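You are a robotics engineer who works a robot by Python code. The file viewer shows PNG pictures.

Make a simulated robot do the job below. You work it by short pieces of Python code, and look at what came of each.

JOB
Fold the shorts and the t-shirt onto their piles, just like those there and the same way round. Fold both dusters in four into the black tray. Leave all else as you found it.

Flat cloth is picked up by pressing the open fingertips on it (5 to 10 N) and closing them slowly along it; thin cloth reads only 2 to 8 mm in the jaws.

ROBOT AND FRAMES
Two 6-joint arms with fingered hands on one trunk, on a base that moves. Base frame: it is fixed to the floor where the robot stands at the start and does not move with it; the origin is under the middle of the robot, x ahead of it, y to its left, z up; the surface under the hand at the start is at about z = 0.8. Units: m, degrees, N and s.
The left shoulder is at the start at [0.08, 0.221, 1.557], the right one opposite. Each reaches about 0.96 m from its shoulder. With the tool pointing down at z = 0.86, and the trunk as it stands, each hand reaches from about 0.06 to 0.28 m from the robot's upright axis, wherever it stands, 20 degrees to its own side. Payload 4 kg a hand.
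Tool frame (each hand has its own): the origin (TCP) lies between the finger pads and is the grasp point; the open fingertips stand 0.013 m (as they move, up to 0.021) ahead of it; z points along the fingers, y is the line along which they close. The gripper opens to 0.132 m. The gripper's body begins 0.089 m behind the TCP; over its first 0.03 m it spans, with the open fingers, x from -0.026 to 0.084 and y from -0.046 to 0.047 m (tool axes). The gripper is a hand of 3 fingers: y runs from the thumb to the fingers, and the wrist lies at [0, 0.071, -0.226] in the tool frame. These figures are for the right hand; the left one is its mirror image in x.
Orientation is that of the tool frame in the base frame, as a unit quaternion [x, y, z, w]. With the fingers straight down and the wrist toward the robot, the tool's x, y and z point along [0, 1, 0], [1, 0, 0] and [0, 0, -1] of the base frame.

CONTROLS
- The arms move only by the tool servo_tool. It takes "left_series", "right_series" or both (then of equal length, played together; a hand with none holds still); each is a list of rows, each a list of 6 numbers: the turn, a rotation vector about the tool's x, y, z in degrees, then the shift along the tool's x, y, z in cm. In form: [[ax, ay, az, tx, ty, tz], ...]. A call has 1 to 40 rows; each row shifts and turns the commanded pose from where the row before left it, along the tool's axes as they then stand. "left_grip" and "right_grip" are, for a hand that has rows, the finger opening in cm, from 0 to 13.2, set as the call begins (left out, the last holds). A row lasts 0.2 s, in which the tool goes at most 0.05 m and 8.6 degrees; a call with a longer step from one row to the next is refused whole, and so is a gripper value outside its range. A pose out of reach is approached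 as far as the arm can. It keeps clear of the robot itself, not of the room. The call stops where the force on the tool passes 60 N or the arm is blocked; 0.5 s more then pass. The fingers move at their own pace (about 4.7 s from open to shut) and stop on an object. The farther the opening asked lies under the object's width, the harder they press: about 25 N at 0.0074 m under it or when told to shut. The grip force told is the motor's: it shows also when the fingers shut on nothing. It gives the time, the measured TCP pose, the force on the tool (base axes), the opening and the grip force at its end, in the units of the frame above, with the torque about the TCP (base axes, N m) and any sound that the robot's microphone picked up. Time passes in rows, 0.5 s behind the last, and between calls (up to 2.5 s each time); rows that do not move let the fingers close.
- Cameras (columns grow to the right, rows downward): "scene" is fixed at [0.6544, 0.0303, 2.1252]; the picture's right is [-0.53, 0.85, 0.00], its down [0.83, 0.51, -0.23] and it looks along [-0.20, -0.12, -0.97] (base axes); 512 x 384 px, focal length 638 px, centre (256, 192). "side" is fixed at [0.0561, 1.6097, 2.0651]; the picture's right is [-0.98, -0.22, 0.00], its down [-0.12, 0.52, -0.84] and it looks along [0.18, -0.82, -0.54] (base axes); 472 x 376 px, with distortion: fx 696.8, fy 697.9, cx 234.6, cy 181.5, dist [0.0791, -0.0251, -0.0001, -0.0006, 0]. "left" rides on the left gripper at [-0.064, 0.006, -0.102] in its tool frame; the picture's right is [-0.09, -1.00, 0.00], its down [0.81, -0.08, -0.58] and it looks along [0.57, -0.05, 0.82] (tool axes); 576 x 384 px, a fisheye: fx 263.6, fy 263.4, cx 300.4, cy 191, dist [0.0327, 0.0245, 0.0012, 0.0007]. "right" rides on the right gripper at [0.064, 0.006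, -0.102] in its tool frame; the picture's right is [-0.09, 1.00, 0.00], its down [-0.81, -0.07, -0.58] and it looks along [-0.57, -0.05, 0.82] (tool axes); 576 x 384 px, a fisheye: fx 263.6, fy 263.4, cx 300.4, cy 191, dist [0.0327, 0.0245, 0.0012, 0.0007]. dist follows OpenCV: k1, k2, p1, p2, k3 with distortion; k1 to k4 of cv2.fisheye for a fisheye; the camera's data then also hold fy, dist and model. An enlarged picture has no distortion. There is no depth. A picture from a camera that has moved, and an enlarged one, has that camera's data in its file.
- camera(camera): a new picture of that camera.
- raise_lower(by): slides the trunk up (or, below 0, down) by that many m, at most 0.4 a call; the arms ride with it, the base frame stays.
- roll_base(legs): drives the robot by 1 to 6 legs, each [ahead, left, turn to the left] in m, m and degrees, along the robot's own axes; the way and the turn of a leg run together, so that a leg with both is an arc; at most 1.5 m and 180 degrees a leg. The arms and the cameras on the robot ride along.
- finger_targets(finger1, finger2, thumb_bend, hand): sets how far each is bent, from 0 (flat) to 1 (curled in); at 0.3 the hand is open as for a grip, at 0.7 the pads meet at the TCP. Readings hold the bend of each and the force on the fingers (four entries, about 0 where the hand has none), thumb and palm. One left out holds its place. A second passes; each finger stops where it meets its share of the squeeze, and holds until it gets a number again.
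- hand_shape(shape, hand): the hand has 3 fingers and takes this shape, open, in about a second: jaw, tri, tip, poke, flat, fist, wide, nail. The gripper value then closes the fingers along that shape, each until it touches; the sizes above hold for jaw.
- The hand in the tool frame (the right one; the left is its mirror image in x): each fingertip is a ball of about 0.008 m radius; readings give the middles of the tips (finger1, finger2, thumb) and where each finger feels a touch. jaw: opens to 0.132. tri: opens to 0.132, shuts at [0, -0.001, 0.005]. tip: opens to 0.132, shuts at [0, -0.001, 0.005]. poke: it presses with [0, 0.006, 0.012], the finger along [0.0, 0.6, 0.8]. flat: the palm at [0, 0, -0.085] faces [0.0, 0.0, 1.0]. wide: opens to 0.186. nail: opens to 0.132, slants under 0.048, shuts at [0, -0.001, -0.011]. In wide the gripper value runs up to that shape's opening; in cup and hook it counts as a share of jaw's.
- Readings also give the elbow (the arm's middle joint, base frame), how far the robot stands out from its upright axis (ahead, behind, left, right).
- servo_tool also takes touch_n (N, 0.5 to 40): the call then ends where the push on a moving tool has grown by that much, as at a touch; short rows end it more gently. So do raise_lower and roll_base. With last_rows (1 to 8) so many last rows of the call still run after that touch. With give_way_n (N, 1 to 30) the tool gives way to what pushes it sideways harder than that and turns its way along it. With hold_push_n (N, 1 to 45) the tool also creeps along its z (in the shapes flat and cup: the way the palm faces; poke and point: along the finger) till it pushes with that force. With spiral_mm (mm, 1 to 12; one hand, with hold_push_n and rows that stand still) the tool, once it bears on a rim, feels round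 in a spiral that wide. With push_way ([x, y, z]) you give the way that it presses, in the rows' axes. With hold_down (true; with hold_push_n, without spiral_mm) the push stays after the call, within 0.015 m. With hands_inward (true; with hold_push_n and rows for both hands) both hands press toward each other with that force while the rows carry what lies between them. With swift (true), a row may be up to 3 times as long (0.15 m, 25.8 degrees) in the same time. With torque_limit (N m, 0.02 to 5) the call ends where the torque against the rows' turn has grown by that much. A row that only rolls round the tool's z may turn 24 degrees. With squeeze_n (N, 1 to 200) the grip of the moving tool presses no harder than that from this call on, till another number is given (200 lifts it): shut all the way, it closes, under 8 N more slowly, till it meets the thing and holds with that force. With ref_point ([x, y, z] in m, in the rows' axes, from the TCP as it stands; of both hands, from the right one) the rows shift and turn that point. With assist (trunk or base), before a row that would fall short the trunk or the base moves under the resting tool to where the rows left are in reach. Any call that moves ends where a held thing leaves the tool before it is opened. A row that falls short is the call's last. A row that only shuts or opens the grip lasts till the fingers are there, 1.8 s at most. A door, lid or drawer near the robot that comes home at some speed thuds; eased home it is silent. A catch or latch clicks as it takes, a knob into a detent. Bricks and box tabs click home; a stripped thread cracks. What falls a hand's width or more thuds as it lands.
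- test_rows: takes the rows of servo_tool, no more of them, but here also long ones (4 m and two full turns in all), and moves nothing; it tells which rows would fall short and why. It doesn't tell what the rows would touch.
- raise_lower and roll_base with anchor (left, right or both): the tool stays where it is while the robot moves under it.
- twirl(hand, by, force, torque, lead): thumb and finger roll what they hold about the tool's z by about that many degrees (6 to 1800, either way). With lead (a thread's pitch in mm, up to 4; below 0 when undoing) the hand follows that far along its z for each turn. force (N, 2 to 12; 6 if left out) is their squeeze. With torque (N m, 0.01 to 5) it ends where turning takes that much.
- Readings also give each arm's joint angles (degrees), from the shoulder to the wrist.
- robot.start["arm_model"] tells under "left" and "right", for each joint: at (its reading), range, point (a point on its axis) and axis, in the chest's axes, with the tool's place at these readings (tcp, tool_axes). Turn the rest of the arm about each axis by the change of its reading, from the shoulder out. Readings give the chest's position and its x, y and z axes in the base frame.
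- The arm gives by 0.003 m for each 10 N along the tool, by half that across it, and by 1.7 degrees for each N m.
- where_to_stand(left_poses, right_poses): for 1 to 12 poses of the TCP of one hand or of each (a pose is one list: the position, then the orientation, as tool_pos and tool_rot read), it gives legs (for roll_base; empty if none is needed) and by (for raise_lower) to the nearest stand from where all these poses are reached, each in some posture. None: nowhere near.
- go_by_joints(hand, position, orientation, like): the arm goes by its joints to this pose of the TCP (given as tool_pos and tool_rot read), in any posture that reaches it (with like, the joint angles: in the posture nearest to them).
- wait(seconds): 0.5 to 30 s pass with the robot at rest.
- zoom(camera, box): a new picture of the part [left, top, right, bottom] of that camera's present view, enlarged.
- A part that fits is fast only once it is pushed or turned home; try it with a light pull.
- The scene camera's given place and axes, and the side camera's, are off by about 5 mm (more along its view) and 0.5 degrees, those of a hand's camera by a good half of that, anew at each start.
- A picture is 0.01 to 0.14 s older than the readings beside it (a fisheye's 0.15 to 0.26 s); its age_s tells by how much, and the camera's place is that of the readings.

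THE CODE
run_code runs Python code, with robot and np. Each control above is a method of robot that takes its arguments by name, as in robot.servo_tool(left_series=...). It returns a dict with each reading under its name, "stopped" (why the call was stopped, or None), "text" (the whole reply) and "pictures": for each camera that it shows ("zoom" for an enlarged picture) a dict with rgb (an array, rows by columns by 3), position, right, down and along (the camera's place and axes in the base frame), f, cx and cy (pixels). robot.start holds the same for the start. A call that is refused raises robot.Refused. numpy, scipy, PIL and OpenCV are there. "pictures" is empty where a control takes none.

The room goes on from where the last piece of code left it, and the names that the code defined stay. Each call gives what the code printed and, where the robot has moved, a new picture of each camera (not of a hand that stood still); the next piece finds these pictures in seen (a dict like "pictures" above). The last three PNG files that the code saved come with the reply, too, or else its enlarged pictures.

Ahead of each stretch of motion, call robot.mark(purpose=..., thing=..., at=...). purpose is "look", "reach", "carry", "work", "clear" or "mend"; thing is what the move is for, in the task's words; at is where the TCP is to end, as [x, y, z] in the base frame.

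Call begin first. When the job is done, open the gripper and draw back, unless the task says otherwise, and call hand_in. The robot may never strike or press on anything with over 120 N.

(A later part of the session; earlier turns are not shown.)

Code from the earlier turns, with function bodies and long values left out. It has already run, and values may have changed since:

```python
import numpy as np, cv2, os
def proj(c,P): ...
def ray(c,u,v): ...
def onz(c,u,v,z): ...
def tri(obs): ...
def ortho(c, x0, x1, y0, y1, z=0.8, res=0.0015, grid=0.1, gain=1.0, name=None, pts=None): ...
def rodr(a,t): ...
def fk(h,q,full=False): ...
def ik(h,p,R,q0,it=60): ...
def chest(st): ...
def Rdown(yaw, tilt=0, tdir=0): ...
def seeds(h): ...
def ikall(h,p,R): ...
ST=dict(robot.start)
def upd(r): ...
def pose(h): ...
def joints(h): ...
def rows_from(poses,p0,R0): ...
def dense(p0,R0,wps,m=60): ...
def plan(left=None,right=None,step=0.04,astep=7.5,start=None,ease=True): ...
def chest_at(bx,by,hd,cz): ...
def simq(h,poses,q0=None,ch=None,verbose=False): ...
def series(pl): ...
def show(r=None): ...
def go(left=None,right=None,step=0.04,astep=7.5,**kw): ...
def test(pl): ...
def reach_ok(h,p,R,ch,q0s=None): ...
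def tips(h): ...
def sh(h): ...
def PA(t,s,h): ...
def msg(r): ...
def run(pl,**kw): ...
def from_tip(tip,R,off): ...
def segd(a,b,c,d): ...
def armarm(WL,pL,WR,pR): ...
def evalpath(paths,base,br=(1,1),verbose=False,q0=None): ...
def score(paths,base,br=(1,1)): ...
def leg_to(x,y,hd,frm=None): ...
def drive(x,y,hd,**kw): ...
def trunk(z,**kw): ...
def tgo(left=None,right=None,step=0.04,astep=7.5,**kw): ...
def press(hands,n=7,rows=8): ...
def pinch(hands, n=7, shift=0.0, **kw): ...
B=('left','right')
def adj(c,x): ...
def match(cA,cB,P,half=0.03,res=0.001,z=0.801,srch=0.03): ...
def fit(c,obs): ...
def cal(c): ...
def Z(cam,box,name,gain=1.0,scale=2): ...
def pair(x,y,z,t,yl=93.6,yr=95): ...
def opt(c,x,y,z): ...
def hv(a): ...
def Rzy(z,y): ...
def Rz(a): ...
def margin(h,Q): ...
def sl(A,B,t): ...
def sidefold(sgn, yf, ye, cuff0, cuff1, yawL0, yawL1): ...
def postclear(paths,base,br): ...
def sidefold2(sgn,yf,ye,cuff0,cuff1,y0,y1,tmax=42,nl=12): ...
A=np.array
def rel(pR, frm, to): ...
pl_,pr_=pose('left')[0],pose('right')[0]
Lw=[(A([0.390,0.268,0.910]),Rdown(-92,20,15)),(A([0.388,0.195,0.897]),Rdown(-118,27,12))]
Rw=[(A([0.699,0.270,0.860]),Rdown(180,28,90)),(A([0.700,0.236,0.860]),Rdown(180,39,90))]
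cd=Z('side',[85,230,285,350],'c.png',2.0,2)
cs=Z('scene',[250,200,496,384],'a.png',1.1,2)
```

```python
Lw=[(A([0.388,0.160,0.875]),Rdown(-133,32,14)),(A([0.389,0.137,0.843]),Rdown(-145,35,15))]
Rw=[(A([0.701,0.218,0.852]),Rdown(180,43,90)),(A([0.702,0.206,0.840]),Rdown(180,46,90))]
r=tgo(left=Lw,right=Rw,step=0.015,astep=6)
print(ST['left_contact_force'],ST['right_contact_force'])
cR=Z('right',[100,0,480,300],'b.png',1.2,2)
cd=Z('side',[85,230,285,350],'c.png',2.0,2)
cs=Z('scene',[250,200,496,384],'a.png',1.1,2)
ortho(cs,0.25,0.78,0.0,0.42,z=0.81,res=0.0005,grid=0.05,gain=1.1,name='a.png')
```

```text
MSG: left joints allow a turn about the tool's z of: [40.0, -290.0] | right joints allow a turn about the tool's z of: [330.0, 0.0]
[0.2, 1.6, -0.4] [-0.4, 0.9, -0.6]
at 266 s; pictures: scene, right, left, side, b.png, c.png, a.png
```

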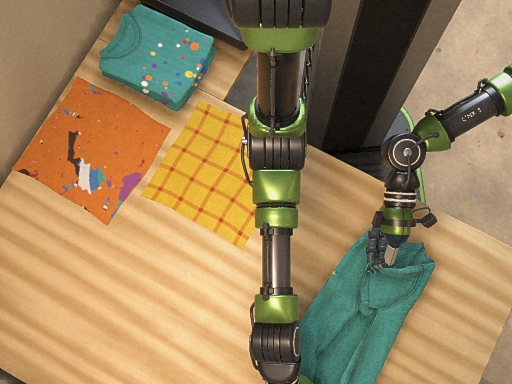

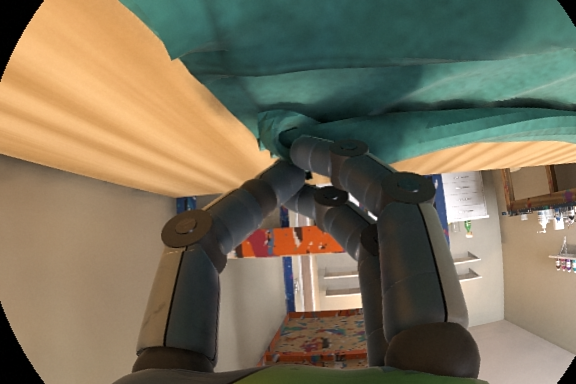

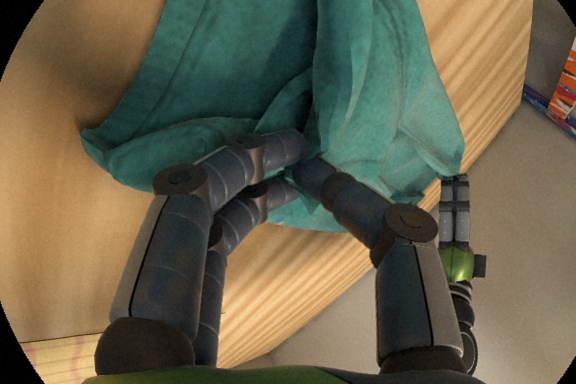

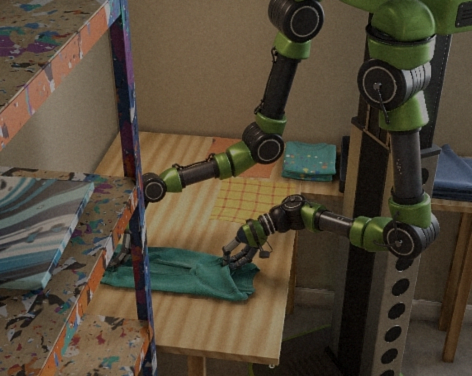

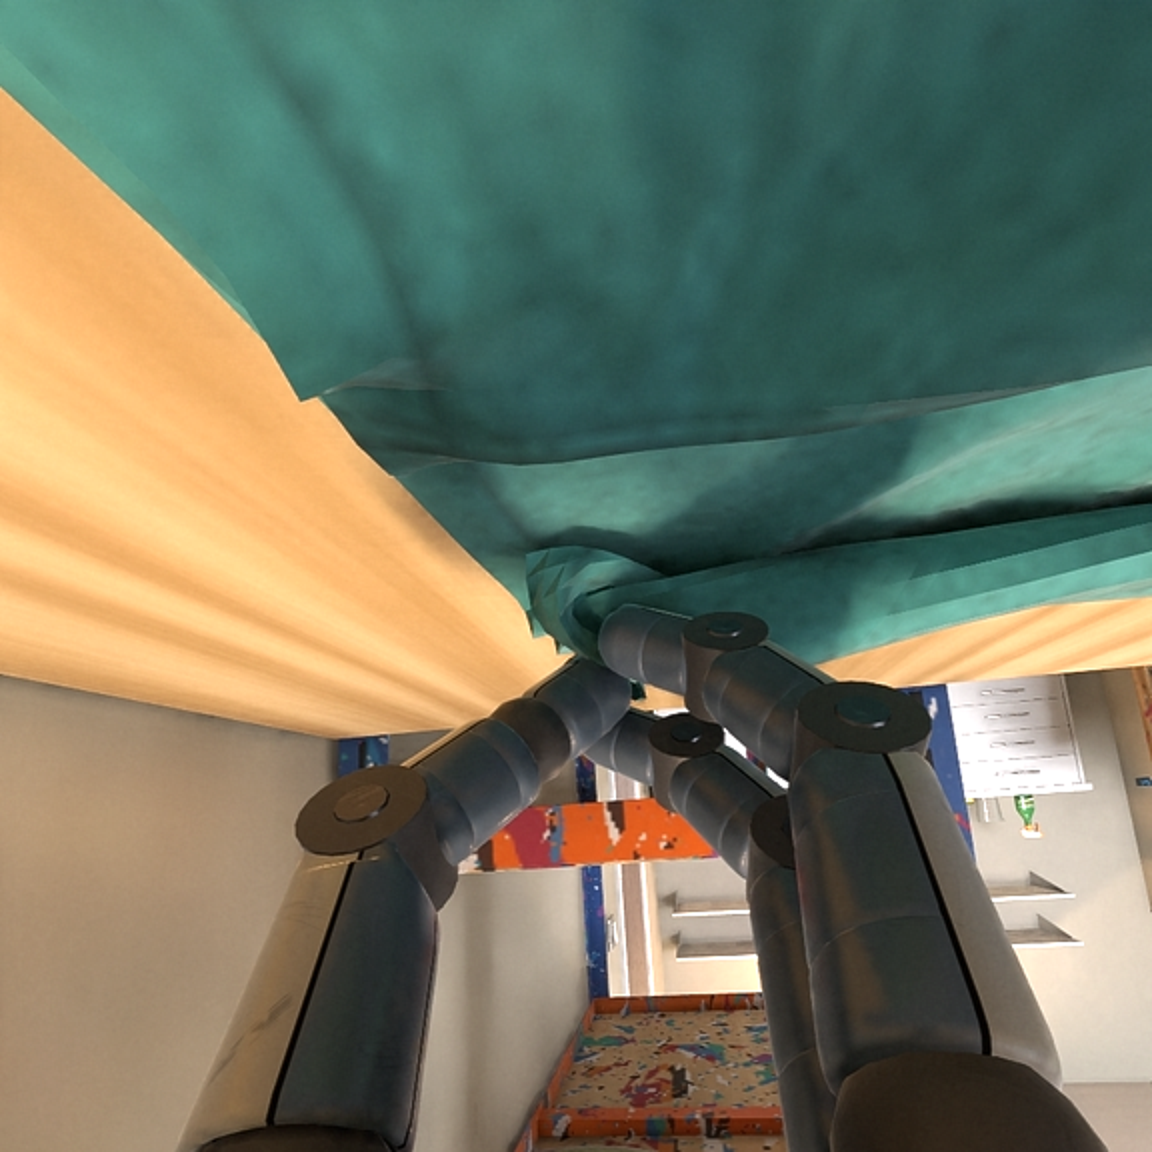

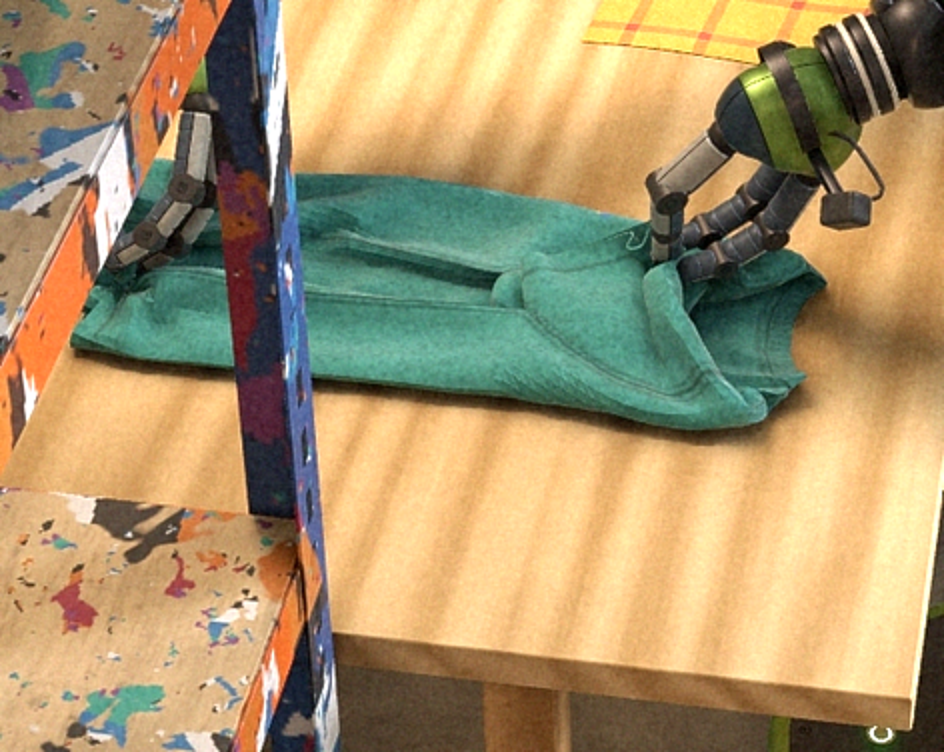

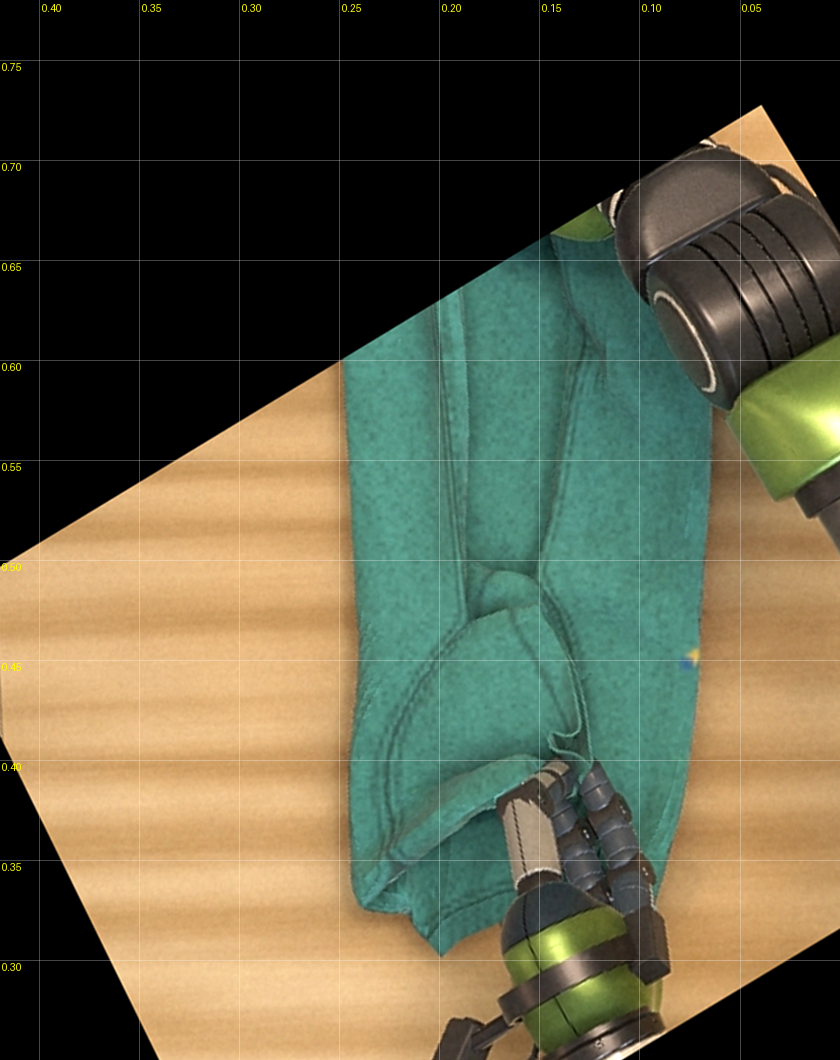

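```python
robot.mark(purpose='clear',thing='t-shirt',at=[0.362,0.125,0.885])
r=tgo(left=[(A([0.379,0.129,0.838]),Rdown(-145,36,15))],right=[(A([0.704,0.202,0.838]),Rdown(180,46,90))],step=0.008)
r=robot.servo_tool(left_series=[[0]*6]*5,right_series=[[0]*6]*5,left_grip=2.6,right_grip=2.6); upd(r); msg(r)
Lw=[(A([0.360,0.122,0.888]),Rdown(-150,30,15))]
Rw=[(A([0.702,0.200,0.888]),Rdown(180,32,90))]
r=tgo(left=Lw,right=Rw,step=0.02)
cR=Z('right',[100,0,480,300],'b.png',1.2,2)
cd=Z('side',[85,230,285,350],'c.png',2.0,2)
cs=Z('scene',[250,200,496,384],'a.png',1.1,2)
ortho(cs,0.25,0.78,0.0,0.42,z=0.81,res=0.0005,grid=0.05,gain=1.1,name='a.png')
```

```text
MSG: left joints allow a turn about the tool's z of: [50.0, -280.0] | right joints allow a turn about the tool's z of: [330.0, 0.0]
MSG: left joints allow a turn about the tool's z of: [50.0, -280.0] | right joints allow a turn about the tool's z of: [330.0, 0.0]
MSG: left joints allow a turn about the tool's z of: [40.0, -100.0] | right joints allow a turn about the tool's z of: [320.0, -20.0]
at 272 s; pictures: scene, right, left, side, b.png, c.png, a.png
```

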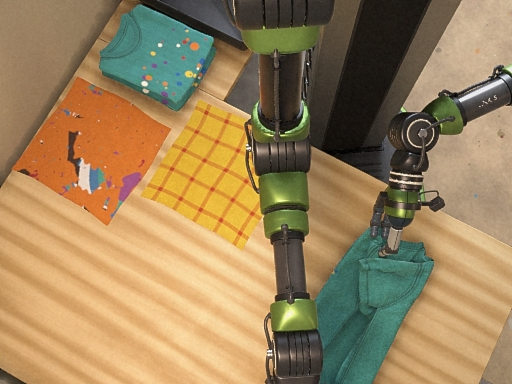

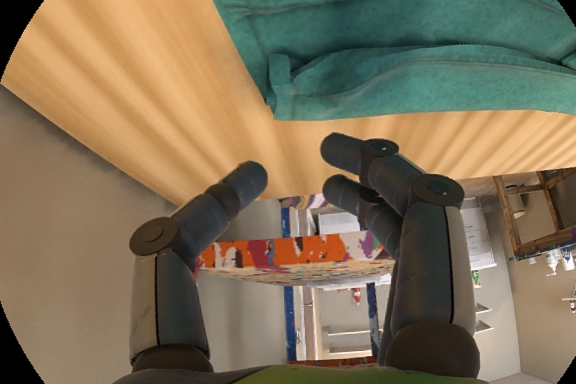

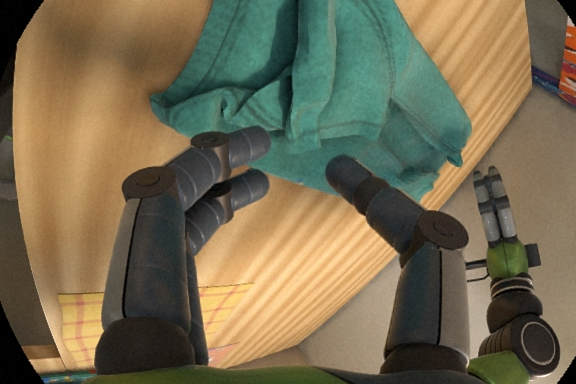

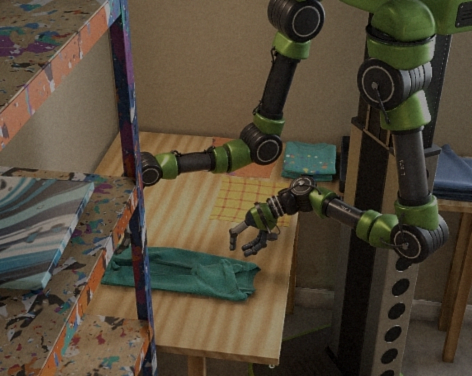

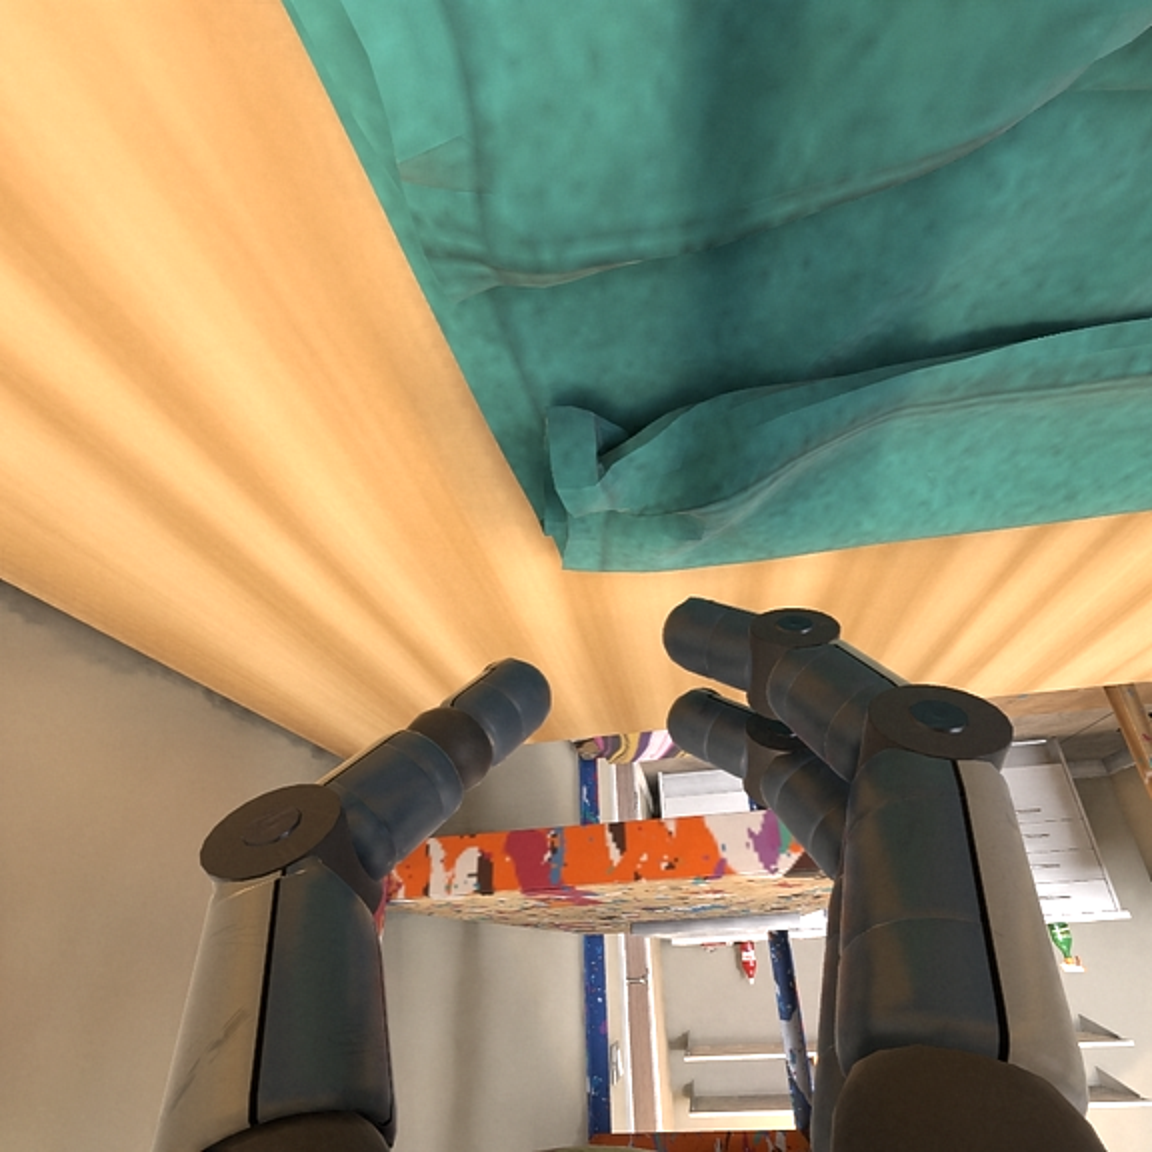

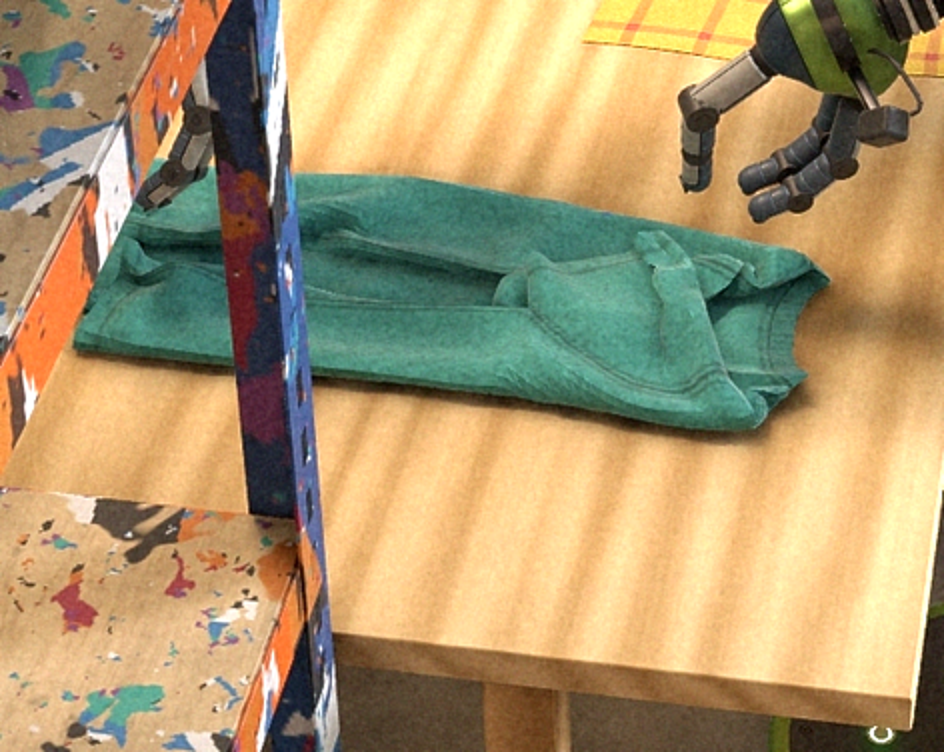

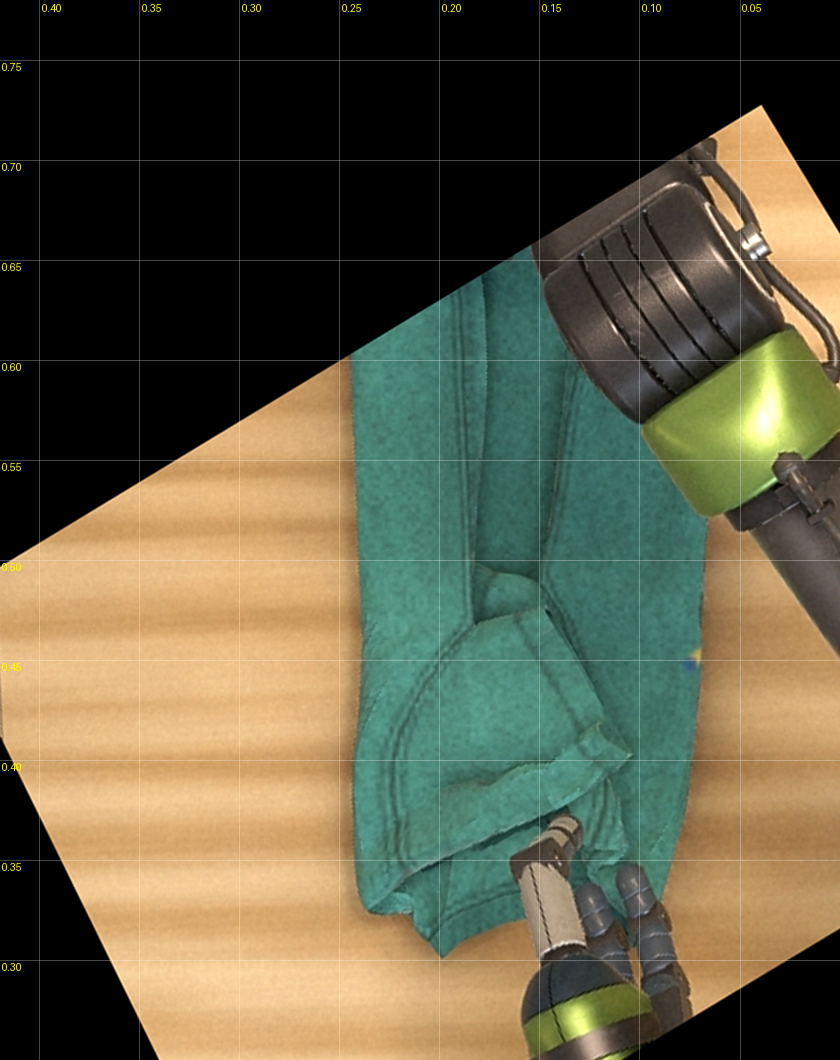

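```python
for uv,z in [((565,570),0.808),((540,520),0.803),((430,300),0.803),((285,0),0.803),((900,535),0.81),((450,300),0.81),((550,410),0.82)]: print(uv,onz(cR,uv[0]/2,uv[1]/2,z).round(3))
def Rl(yaw,fx,fy):
    # fingers lean fx deg toward +x and fy deg toward +y
    z=A([np.tan(np.radians(fx)),np.tan(np.radians(fy)),-1.0]); z/=np.linalg.norm(z)
    return Rzy(z,hv(yaw))
def hemfold(le):
    xs=[(0.715,0.817,0),(0.69,0.89,10),(0.60,0.955,22),(0.50,0.965,30),(0.40,0.925,le-3),(0.335,0.85,le)]
    return {'left':[(A([x,0.222,z]),Rl(180,l,-6)) for x,z,l in xs],'right':[(A([x,0.10,z]),Rl(180,l,6)) for x,z,l in xs]}
for base in [(0.03,0.16,0,1.45),(0.05,0.16,0,1.50),(-0.15,0.16,0,1.45)]:
    print(base); o=evalpath(hemfold(45),base,(-1,1),True); print(o[1])
```

```text
(565, 570) [0.724 0.257 0.808]
(540, 520) [0.729 0.236 0.803]
(430, 300) [0.739 0.167 0.803]
(285, 0) [0.744 0.123 0.803]
(900, 535) [0.606 0.253 0.81 ]
(450, 300) [0.733 0.163 0.81 ]
(550, 410) [0.715 0.183 0.82 ]
(0.03, 0.16, 0, 1.45)
left
[[ -14.     30.     48.     -7.    -39.   -160.      0.      0.33    0.33    1.14    0.64    0.25    1.04]
 [ -16.     17.     79.    -12.    -47.   -157.      0.      0.25    0.34    1.1     0.58    0.24    1.1 ]
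 [ -22.     -1.    108.    -23.    -49.   -149.      0.      0.14    0.37    1.07    0.45    0.24    1.14]
 [ -33.    -18.    122.    -43.    -45.   -129.      0.      0.04    0.43    1.08    0.33    0.24    1.12]
 [ -59.    -32.    117.    -83.    -58.    -83.      0.      0.02    0.53    1.11    0.2     0.23    1.05]
 [ -84.    -31.    102.    -87.    -82.    -65.      0.      0.09    0.54    1.11    0.13    0.23    0.96]]
right
[[ -14.     31.     48.     -8.    -39.   -159.      0.      0.33   -0.01    1.15    0.64    0.08    1.04]
 [ -16.     17.     79.    -12.    -47.   -157.      0.      0.25   -0.02    1.1     0.58    0.08    1.1 ]
 [ -23.     -1.    108.    -23.    -49.   -148.      0.      0.14   -0.05    1.07    0.45    0.08    1.14]
 [ -34.    -18.    122.    -43.    -46.   -129.      0.      0.04   -0.11    1.08    0.33    0.08    1.12]
 [ -60.    -32.    117.    -83.    -58.    -84.      0.      0.03   -0.2     1.11    0.2     0.09    1.05]
 [ -84.    -31.    102.    -87.    -82.    -65.      0.      0.09   -0.22    1.11    0.13    0.09    0.96]]
0.1328864760026641
(0.05, 0.16, 0, 1.5)
left
[[ -15.     31.     39.    -10.    -30.   -156.      0.      0.35    0.32    1.2     0.64    0.25    1.04]
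 [ -17.     15.     74.    -14.    -40.   -153.      0.      0.26    0.34    1.15    0.58    0.24    1.1 ]
 [ -24.     -5.    104.    -28.    -42.   -142.      0.      0.14    0.38    1.12    0.45    0.24    1.14]
 [ -36.    -21.    116.    -52.    -41.   -116.      0.      0.05    0.44    1.14    0.33    0.24    1.12]
 [ -65.    -32.    109.    -87.    -64.    -73.      0.      0.06    0.53    1.16    0.2     0.23    1.05]
 [ -92.    -28.     91.    -85.    -89.    -57.      0.      0.13    0.52    1.15    0.13    0.23    0.96]]
right
[[ -15.     31.     39.    -10.    -30.   -156.      0.      0.35   -0.      1.2     0.64    0.08    1.04]
 [ -17.     15.     74.    -15.    -40.   -153.      0.      0.26   -0.02    1.15    0.58    0.08    1.1 ]
 [ -24.     -5.    104.    -28.    -42.   -142.      0.      0.14   -0.06    1.12    0.45    0.08    1.14]
 [ -36.    -21.    116.    -53.    -41.   -116.      0.      0.05   -0.12    1.14    0.33    0.08    1.12]
 [ -66.    -31.    108.    -87.    -64.    -73.      0.      0.06   -0.21    1.16    0.2     0.09    1.05]
 [ -92.    -27.     90.    -85.    -89.    -57.      0.      0.13   -0.2     1.15    0.13    0.09    0.96]]
0.13288544121048382
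(-0.15, 0.16, 0, 1.45)
left
[[ -11.      55.      10.      -4.     -22.    -165.       0.114    0.25     0.32     1.27     0.54     0.26     1.09 ]
 [ -12.      57.      10.     -13.     -17.    -156.       0.039    0.26     0.31     1.28     0.55     0.25     1.11 ]
 [ -15.      27.      73.     -17.     -39.     172.       0.185    0.13     0.33     1.13     0.46     0.24     1.15 ]
 [ -20.       8.      98.     -27.     -41.     172.       0.228    0.02     0.35     1.08     0.33     0.23     1.15 ]
 [ -36.      -6.     107.     -63.     -40.     172.       0.415   -0.07     0.38     1.07     0.2      0.18     1.1  ]
 [ -53.      -7.      95.     -85.     -52.     172.       0.562   -0.07     0.39     1.07     0.13     0.11     1.02 ]]
right
[[ -11.      55.      10.      -4.     -22.    -165.       0.115    0.25     0.       1.27     0.54     0.06     1.09 ]
 [ -12.      57.      10.     -13.     -17.    -156.       0.04     0.26     0.01     1.28     0.55     0.07     1.11 ]
 [ -15.      27.      73.     -17.     -39.     172.       0.186    0.13    -0.01     1.13     0.46     0.09     1.15 ]
 [ -21.       9.      98.     -27.     -41.     172.       0.229    0.02    -0.03     1.08     0.33     0.09     1.15 ]
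 [ -36.      -6.     107.     -63.     -40.     172.       0.416   -0.07    -0.06     1.07     0.2      0.14     1.1  ]
 [ -53.      -7.      95.     -85.     -52.     172.       0.562   -0.07    -0.07     1.07     0.13     0.21     1.02 ]]
0.0008949948902350738
at 272 s; pictures: none, as the robot has not moved
```

```python
robot.mark(purpose='reach',thing='t-shirt hem',at=[0.715,0.222,0.87])
r=drive(0.025,0.16,0.0); print(ST['robot x, y, heading'],pose('left')[0],pose('right')[0],joints('left'),joints('right'),r['stopped'])
Lw=[(A([0.52,0.20,0.91]),Rl(186,16,-6)),(A([0.708,0.222,0.878]),Rl(180,3,-6))]
Rw=[(A([0.70,0.04,0.895]),Rl(170,10,14)),(A([0.722,0.10,0.878]),Rl(180,3,6))]
simq('left',Lw,verbose=True); simq('right',Rw,verbose=True)
r=tgo(left=Lw,right=Rw,left_grip=3.6,right_grip=3.6)
cL=Z('left',[100,0,480,300],'a.png',1.3,2)
cR=Z('right',[100,0,480,300],'b.png',1.2,2)
```

```text
[0.0312, 0.1607, -0.7] [0.3465 0.1226 0.8873] [ 0.6664 -0.0218  0.8874] [-71.  -24.3 113.3 -67.  -61.3 -92.4] [   1.3    7.7   87.9   -3.2  -46.1 -131.6] None
[0.52 0.2  0.91] [ -32   -7  109  -33  -57 -131] 0.0001 elb [0.1  0.4  1.07] wr [0.39 0.21 1.11]
[0.708 0.222 0.878] [ -16   26   66  -10  -49 -158] 0.0 elb [0.3  0.34 1.13] wr [0.63 0.25 1.1 ]
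[0.7   0.04  0.895] [  -6   17   78   -1  -47 -157] 0.0 elb [ 0.25 -0.03  1.1 ] wr [0.59 0.   1.1 ]
[0.722 0.1   0.878] [ -14   28   62   -5  -47 -162] 0.0 elb [0.31 0.   1.14] wr [0.64 0.08 1.1 ]
MSG: left joints allow a turn about the tool's z of: [0.0, -100.0] | right joints allow a turn about the tool's z of: [80.0, 0.0]
at 278 s; pictures: scene, right, left, side, a.png, b.png
```

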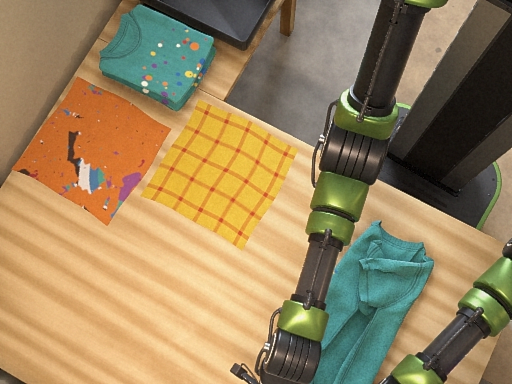

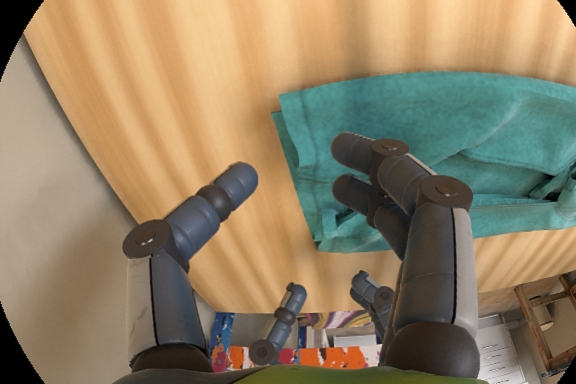

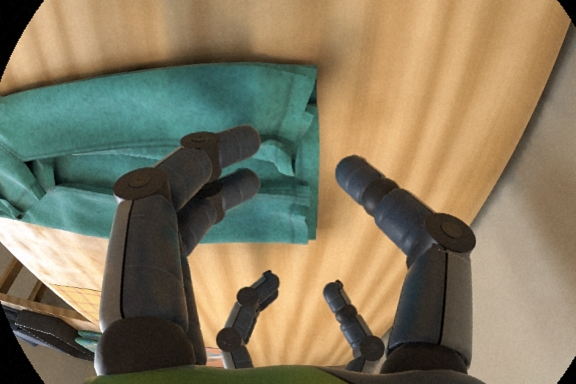

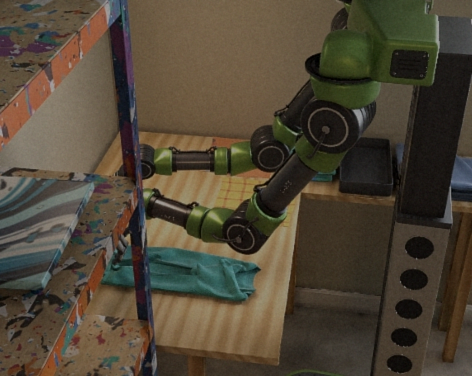

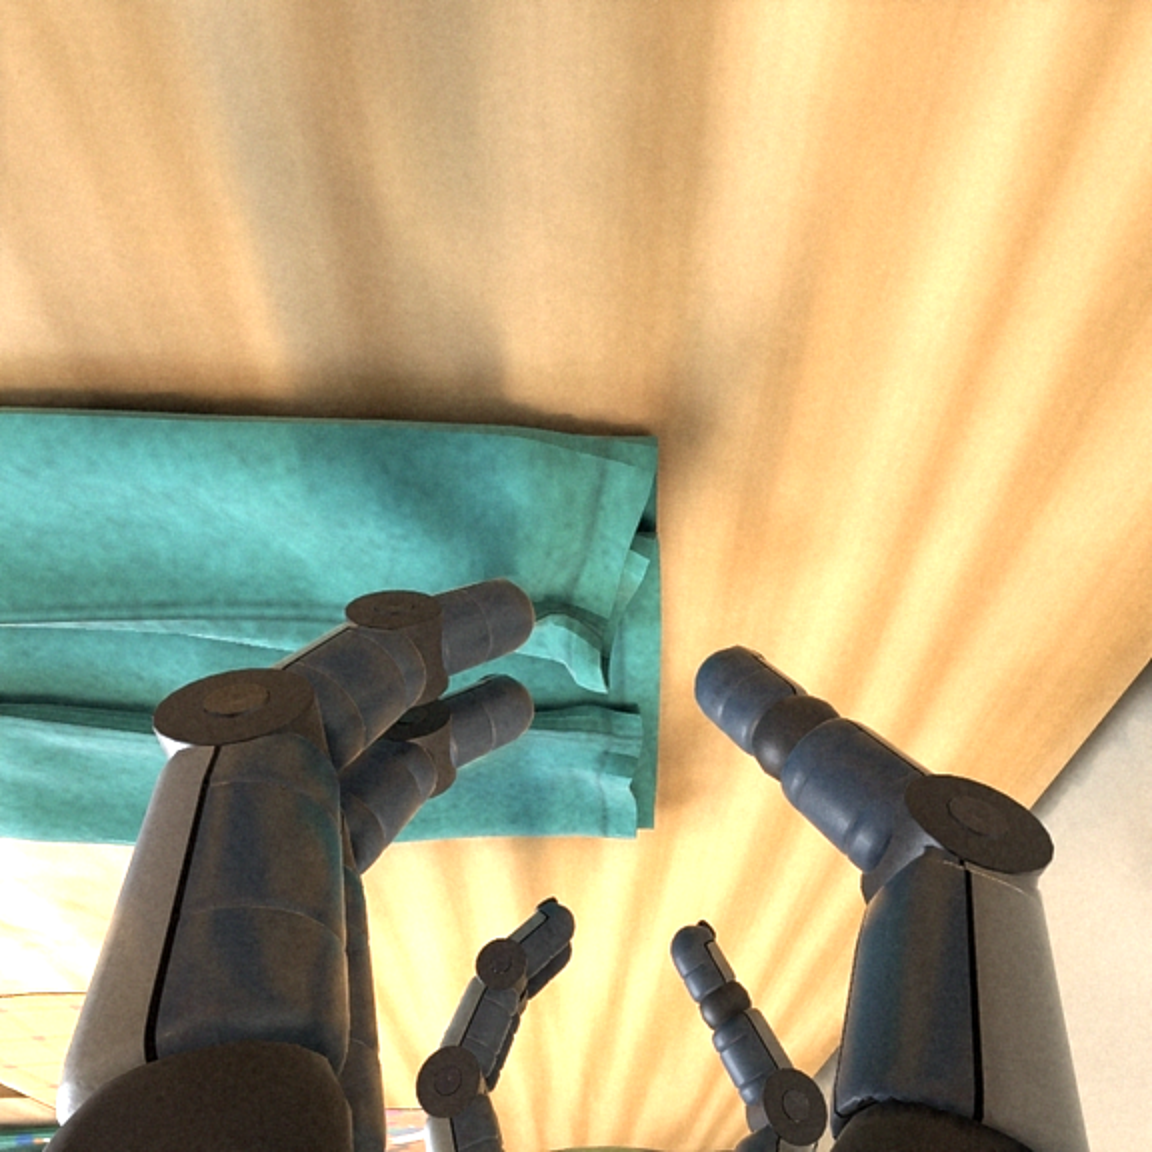

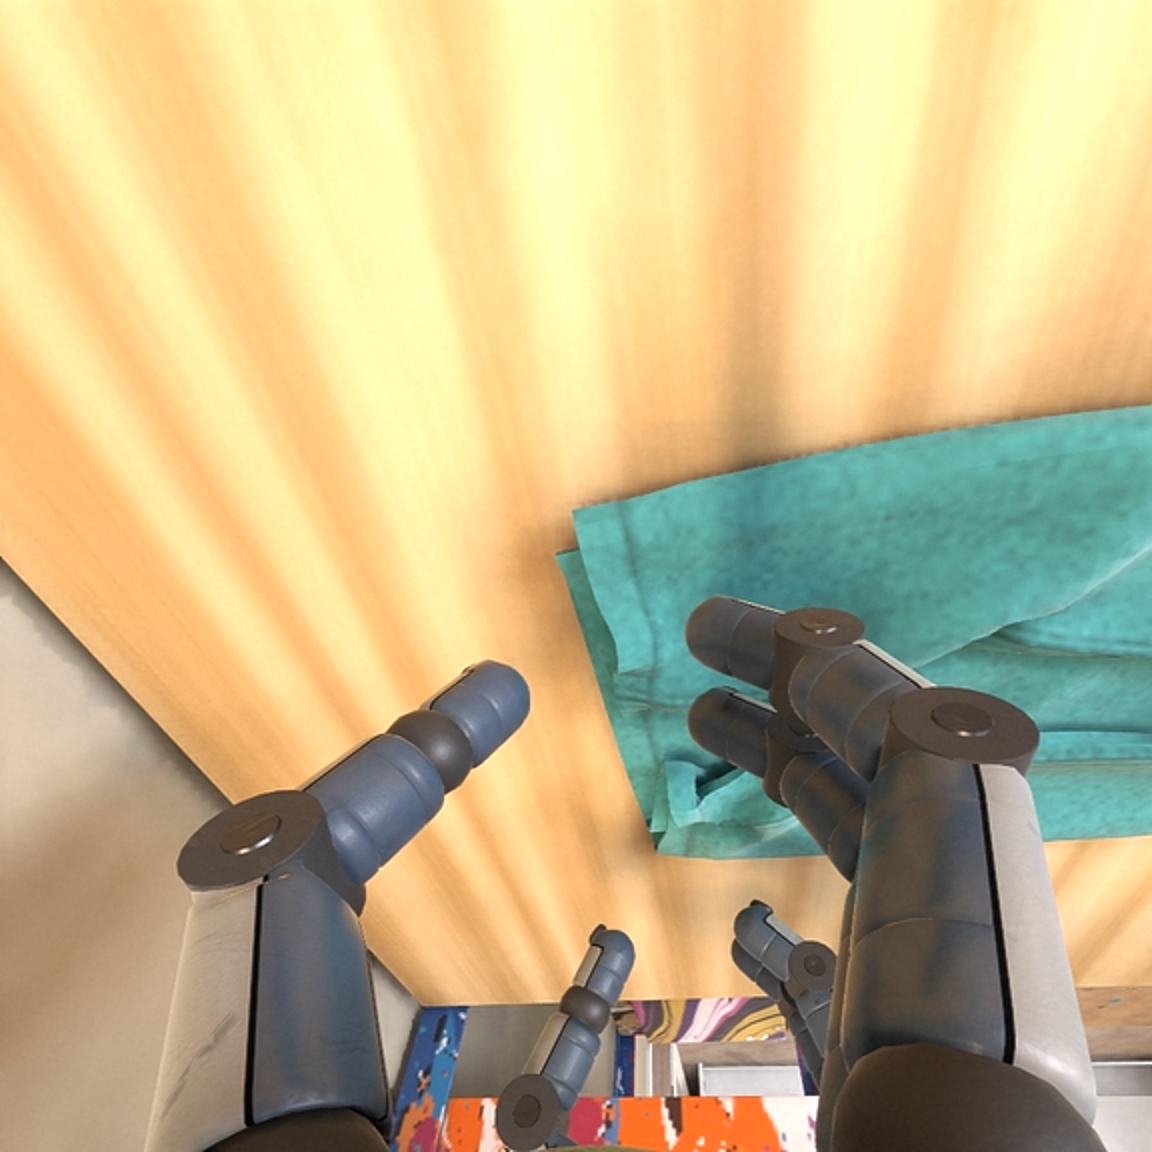

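```python
print('+y corner',tri([(cL,657/2,438/2),(cR,657/2,853/2)]))
print('-y corner top',tri([(cL,636/2,836/2),(cR,573/2,511/2)]))
print('-y corner low',tri([(cL,654/2,828/2),(cR,556/2,553/2)]))
print('curl',tri([(cL,605/2,692/2),(cR,666/2,762/2)]))
for uv in [(657,438),(660,600),(658,720),(300,418),(0,408)]: print('L',onz(cL,uv[0]/2,uv[1]/2,0.806).round(3))
for uv in [(556,553),(600,690),(573,511),(800,460),(1150,405)]: print('R',onz(cR,uv[0]/2,uv[1]/2,0.806).round(3))
```

```text
+y corner (array([0.719944  , 0.25720584, 0.80528533]), [0.002219622713905067, 0.0022196227139049114])
-y corner top (array([0.73495142, 0.0838796 , 0.80871309]), [0.002223132444018503, 0.0022231324440184067])
-y corner low (array([0.74163171, 0.09469679, 0.81221365]), [0.002067556881601083, 0.002067556881601096])
curl (array([0.71202036, 0.17869061, 0.81969442]), [0.002403276114901823, 0.00240327611490192])
L [0.718 0.257 0.806]
L [0.726 0.208 0.806]
L [0.733 0.155 0.806]
L [0.623 0.254 0.806]
L [0.549 0.249 0.806]
R [0.745 0.098 0.806]
R [0.738 0.153 0.806]
R [0.738 0.085 0.806]
R [0.673 0.076 0.806]
R [0.586 0.071 0.806]
at 278 s; pictures: none, as the robot has not moved
```

```python
robot.mark(purpose='reach',thing='t-shirt hem',at=[0.709,0.226,0.818])
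r=tgo(left=[(A([0.709,0.226,0.832]),Rl(180,0,-5))],right=[(A([0.725,0.111,0.832]),Rl(180,0,5))],step=0.02)
r=press(B,8); print(pose('left')[0],pose('right')[0],ST['left_contact_force'],ST['right_contact_force'])
r=pinch(B,8,shift=1.0); print(pose('left')[0],pose('right')[0],ST['left_gripper_width'],ST['right_gripper_width'],ST['left_grasp_force'],ST['right_grasp_force'])
robot.mark(purpose='work',thing='t-shirt hem fold',at=[0.67,0.224,0.885])
pl_,pr_=pose('left')[0],pose('right')[0]
Lw=[(pl_+A([-0.002,0,0.025]),Rl(180,3,-5)),(pl_+A([-0.022,-0.002,0.072]),Rl(180,11,-6))]
Rw=[(pr_+A([-0.002,0,0.025]),Rl(180,3,5)),(pr_+A([-0.025,-0.002,0.072]),Rl(180,11,6))]
r=tgo(left=Lw,right=Rw,step=0.018)
cL=Z('left',[100,0,480,300],'a.png',1.3,2)
cR=Z('right',[100,0,480,300],'b.png',1.2,2)
```

```text
MSG: left joints allow a turn about the tool's z of: [0.0, -70.0] | right joints allow a turn about the tool's z of: [50.0, 0.0]
[0.7078 0.223  0.8173] [0.7236 0.1112 0.8178] [-0.5, 1.6, 6.9] [-0.4, -1.7, 9.9]
[0.6916 0.2223 0.8171] [0.7075 0.1126 0.8172] 0.0028 0.0 24.6 25.0
MSG: left joints allow a turn about the tool's z of: [10.0, -340.0] | right joints allow a turn about the tool's z of: [340.0, -10.0]
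at 289 s; pictures: scene, right, left, side, a.png, b.png
```

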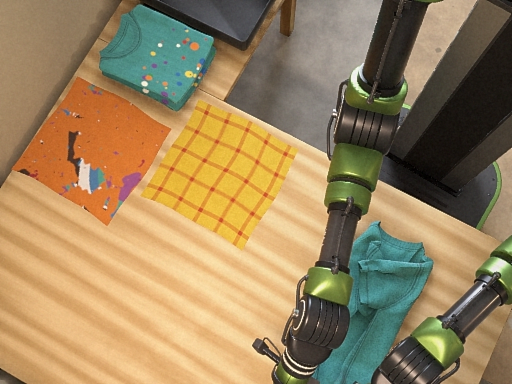

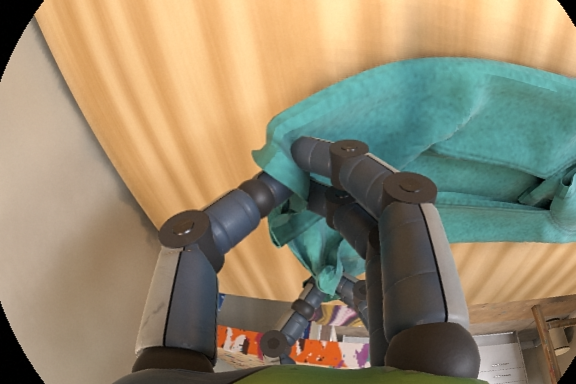

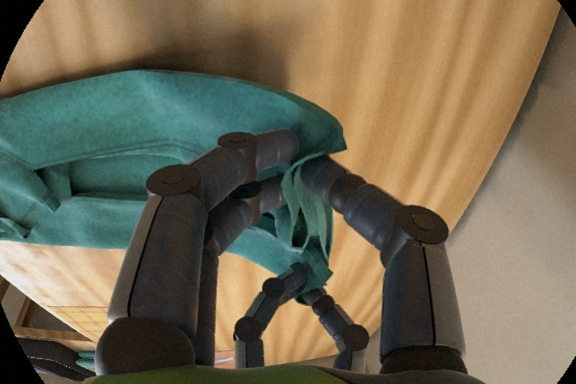

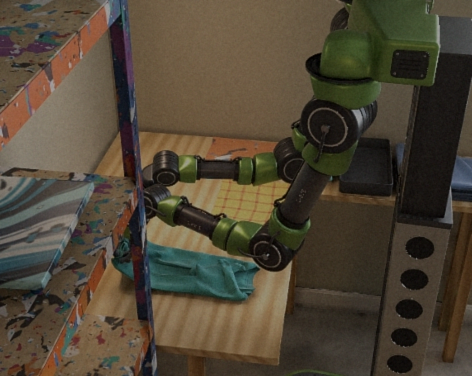

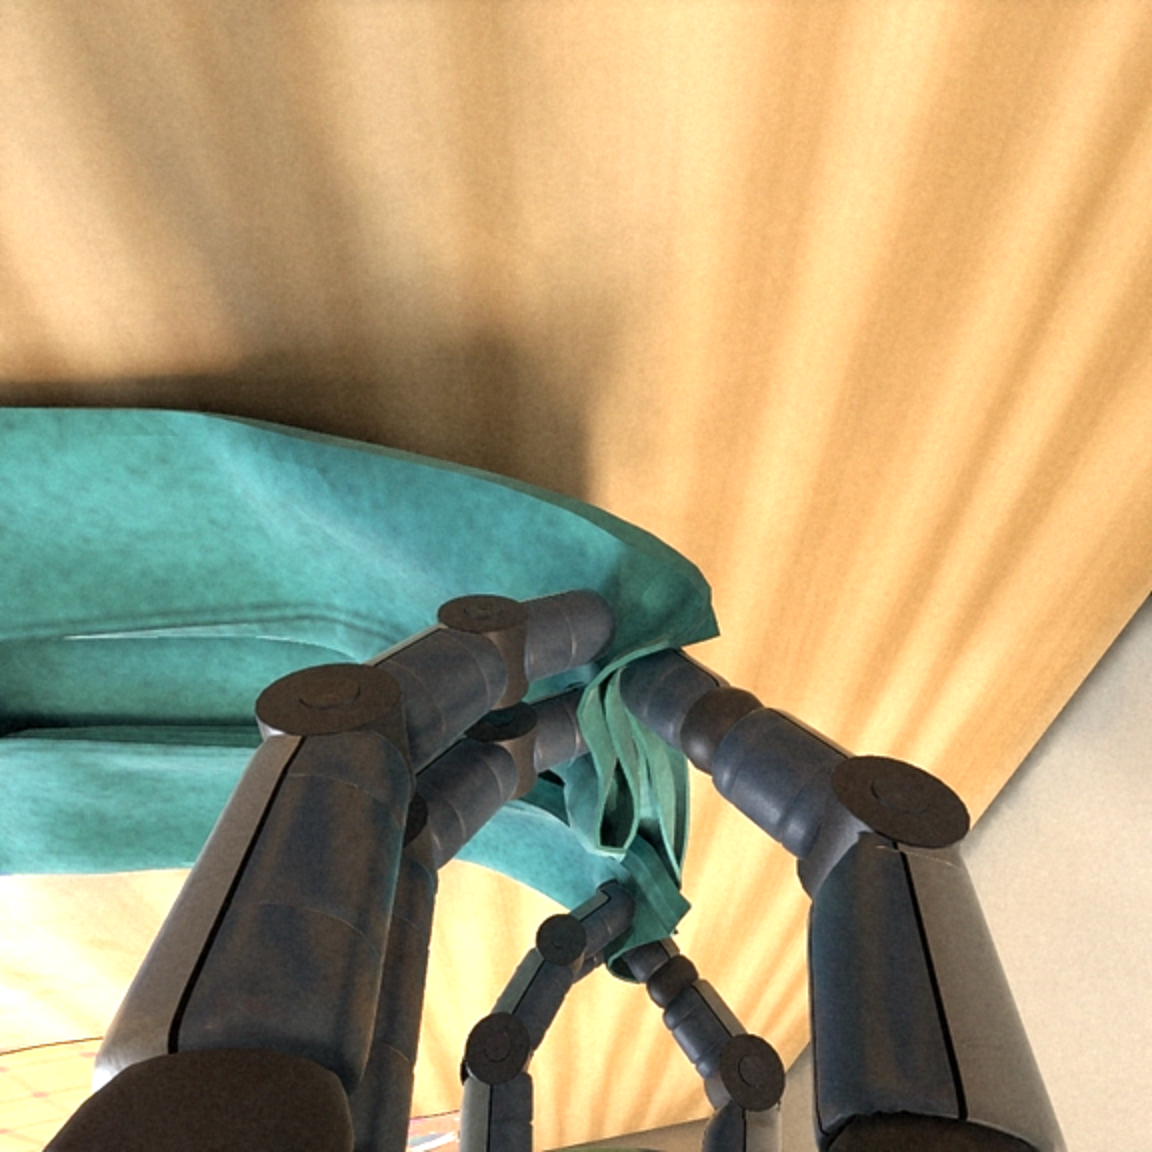

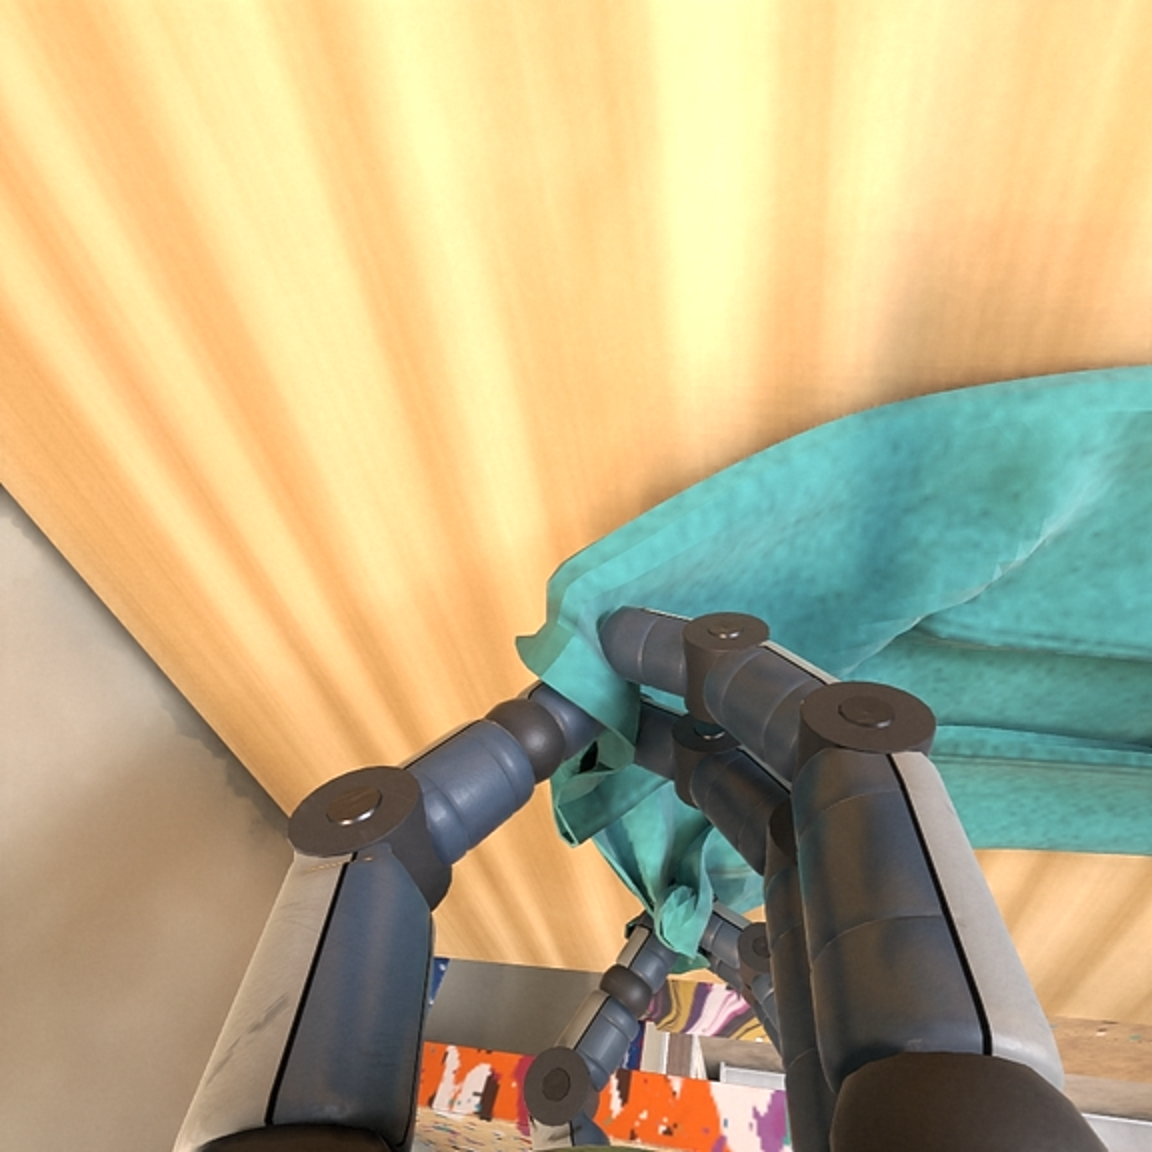

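```python
robot.mark(purpose='work',thing='t-shirt hem fold',at=[0.365,0.216,0.868])
Lw=[(A([0.60,0.220,0.948]),Rl(180,22,-6)),(A([0.51,0.218,0.962]),Rl(180,30,-6)),(A([0.42,0.216,0.925]),Rl(180,37,-6)),(A([0.368,0.215,0.872]),Rl(180,42,-7))]
Rw=[(A([0.61,0.109,0.953]),Rl(180,22,6)),(A([0.51,0.107,0.970]),Rl(180,30,6)),(A([0.41,0.105,0.930]),Rl(180,37,6)),(A([0.355,0.104,0.872]),Rl(180,42,7))]
r=tgo(left=Lw,right=Rw,step=0.025)
print(joints('left'),joints('right'),ST['left_contact_force'],ST['right_contact_force'])
cd=Z('side',[140,220,280,330],'c.png',2.0,2)
cs=Z('scene',[250,200,496,384],'a.png',1.1,2)
ortho(cs,0.22,0.62,0.0,0.34,z=0.815,res=0.0004,grid=0.05,gain=1.1,name='a.png')
```

```text
MSG: left joints allow a turn about the tool's z of: [50.0, -280.0] | right joints allow a turn about the tool's z of: [280.0, -60.0]
[-69.3 -31.1 107.5 -86.5 -67.8 -71.6] [-73.2 -31.9 108.  -86.2 -70.2 -71.1] [0.8, 0.3, -1.0] [1.0, -0.1, -0.5]
at 294 s; pictures: scene, right, left, side, c.png, a.png
```

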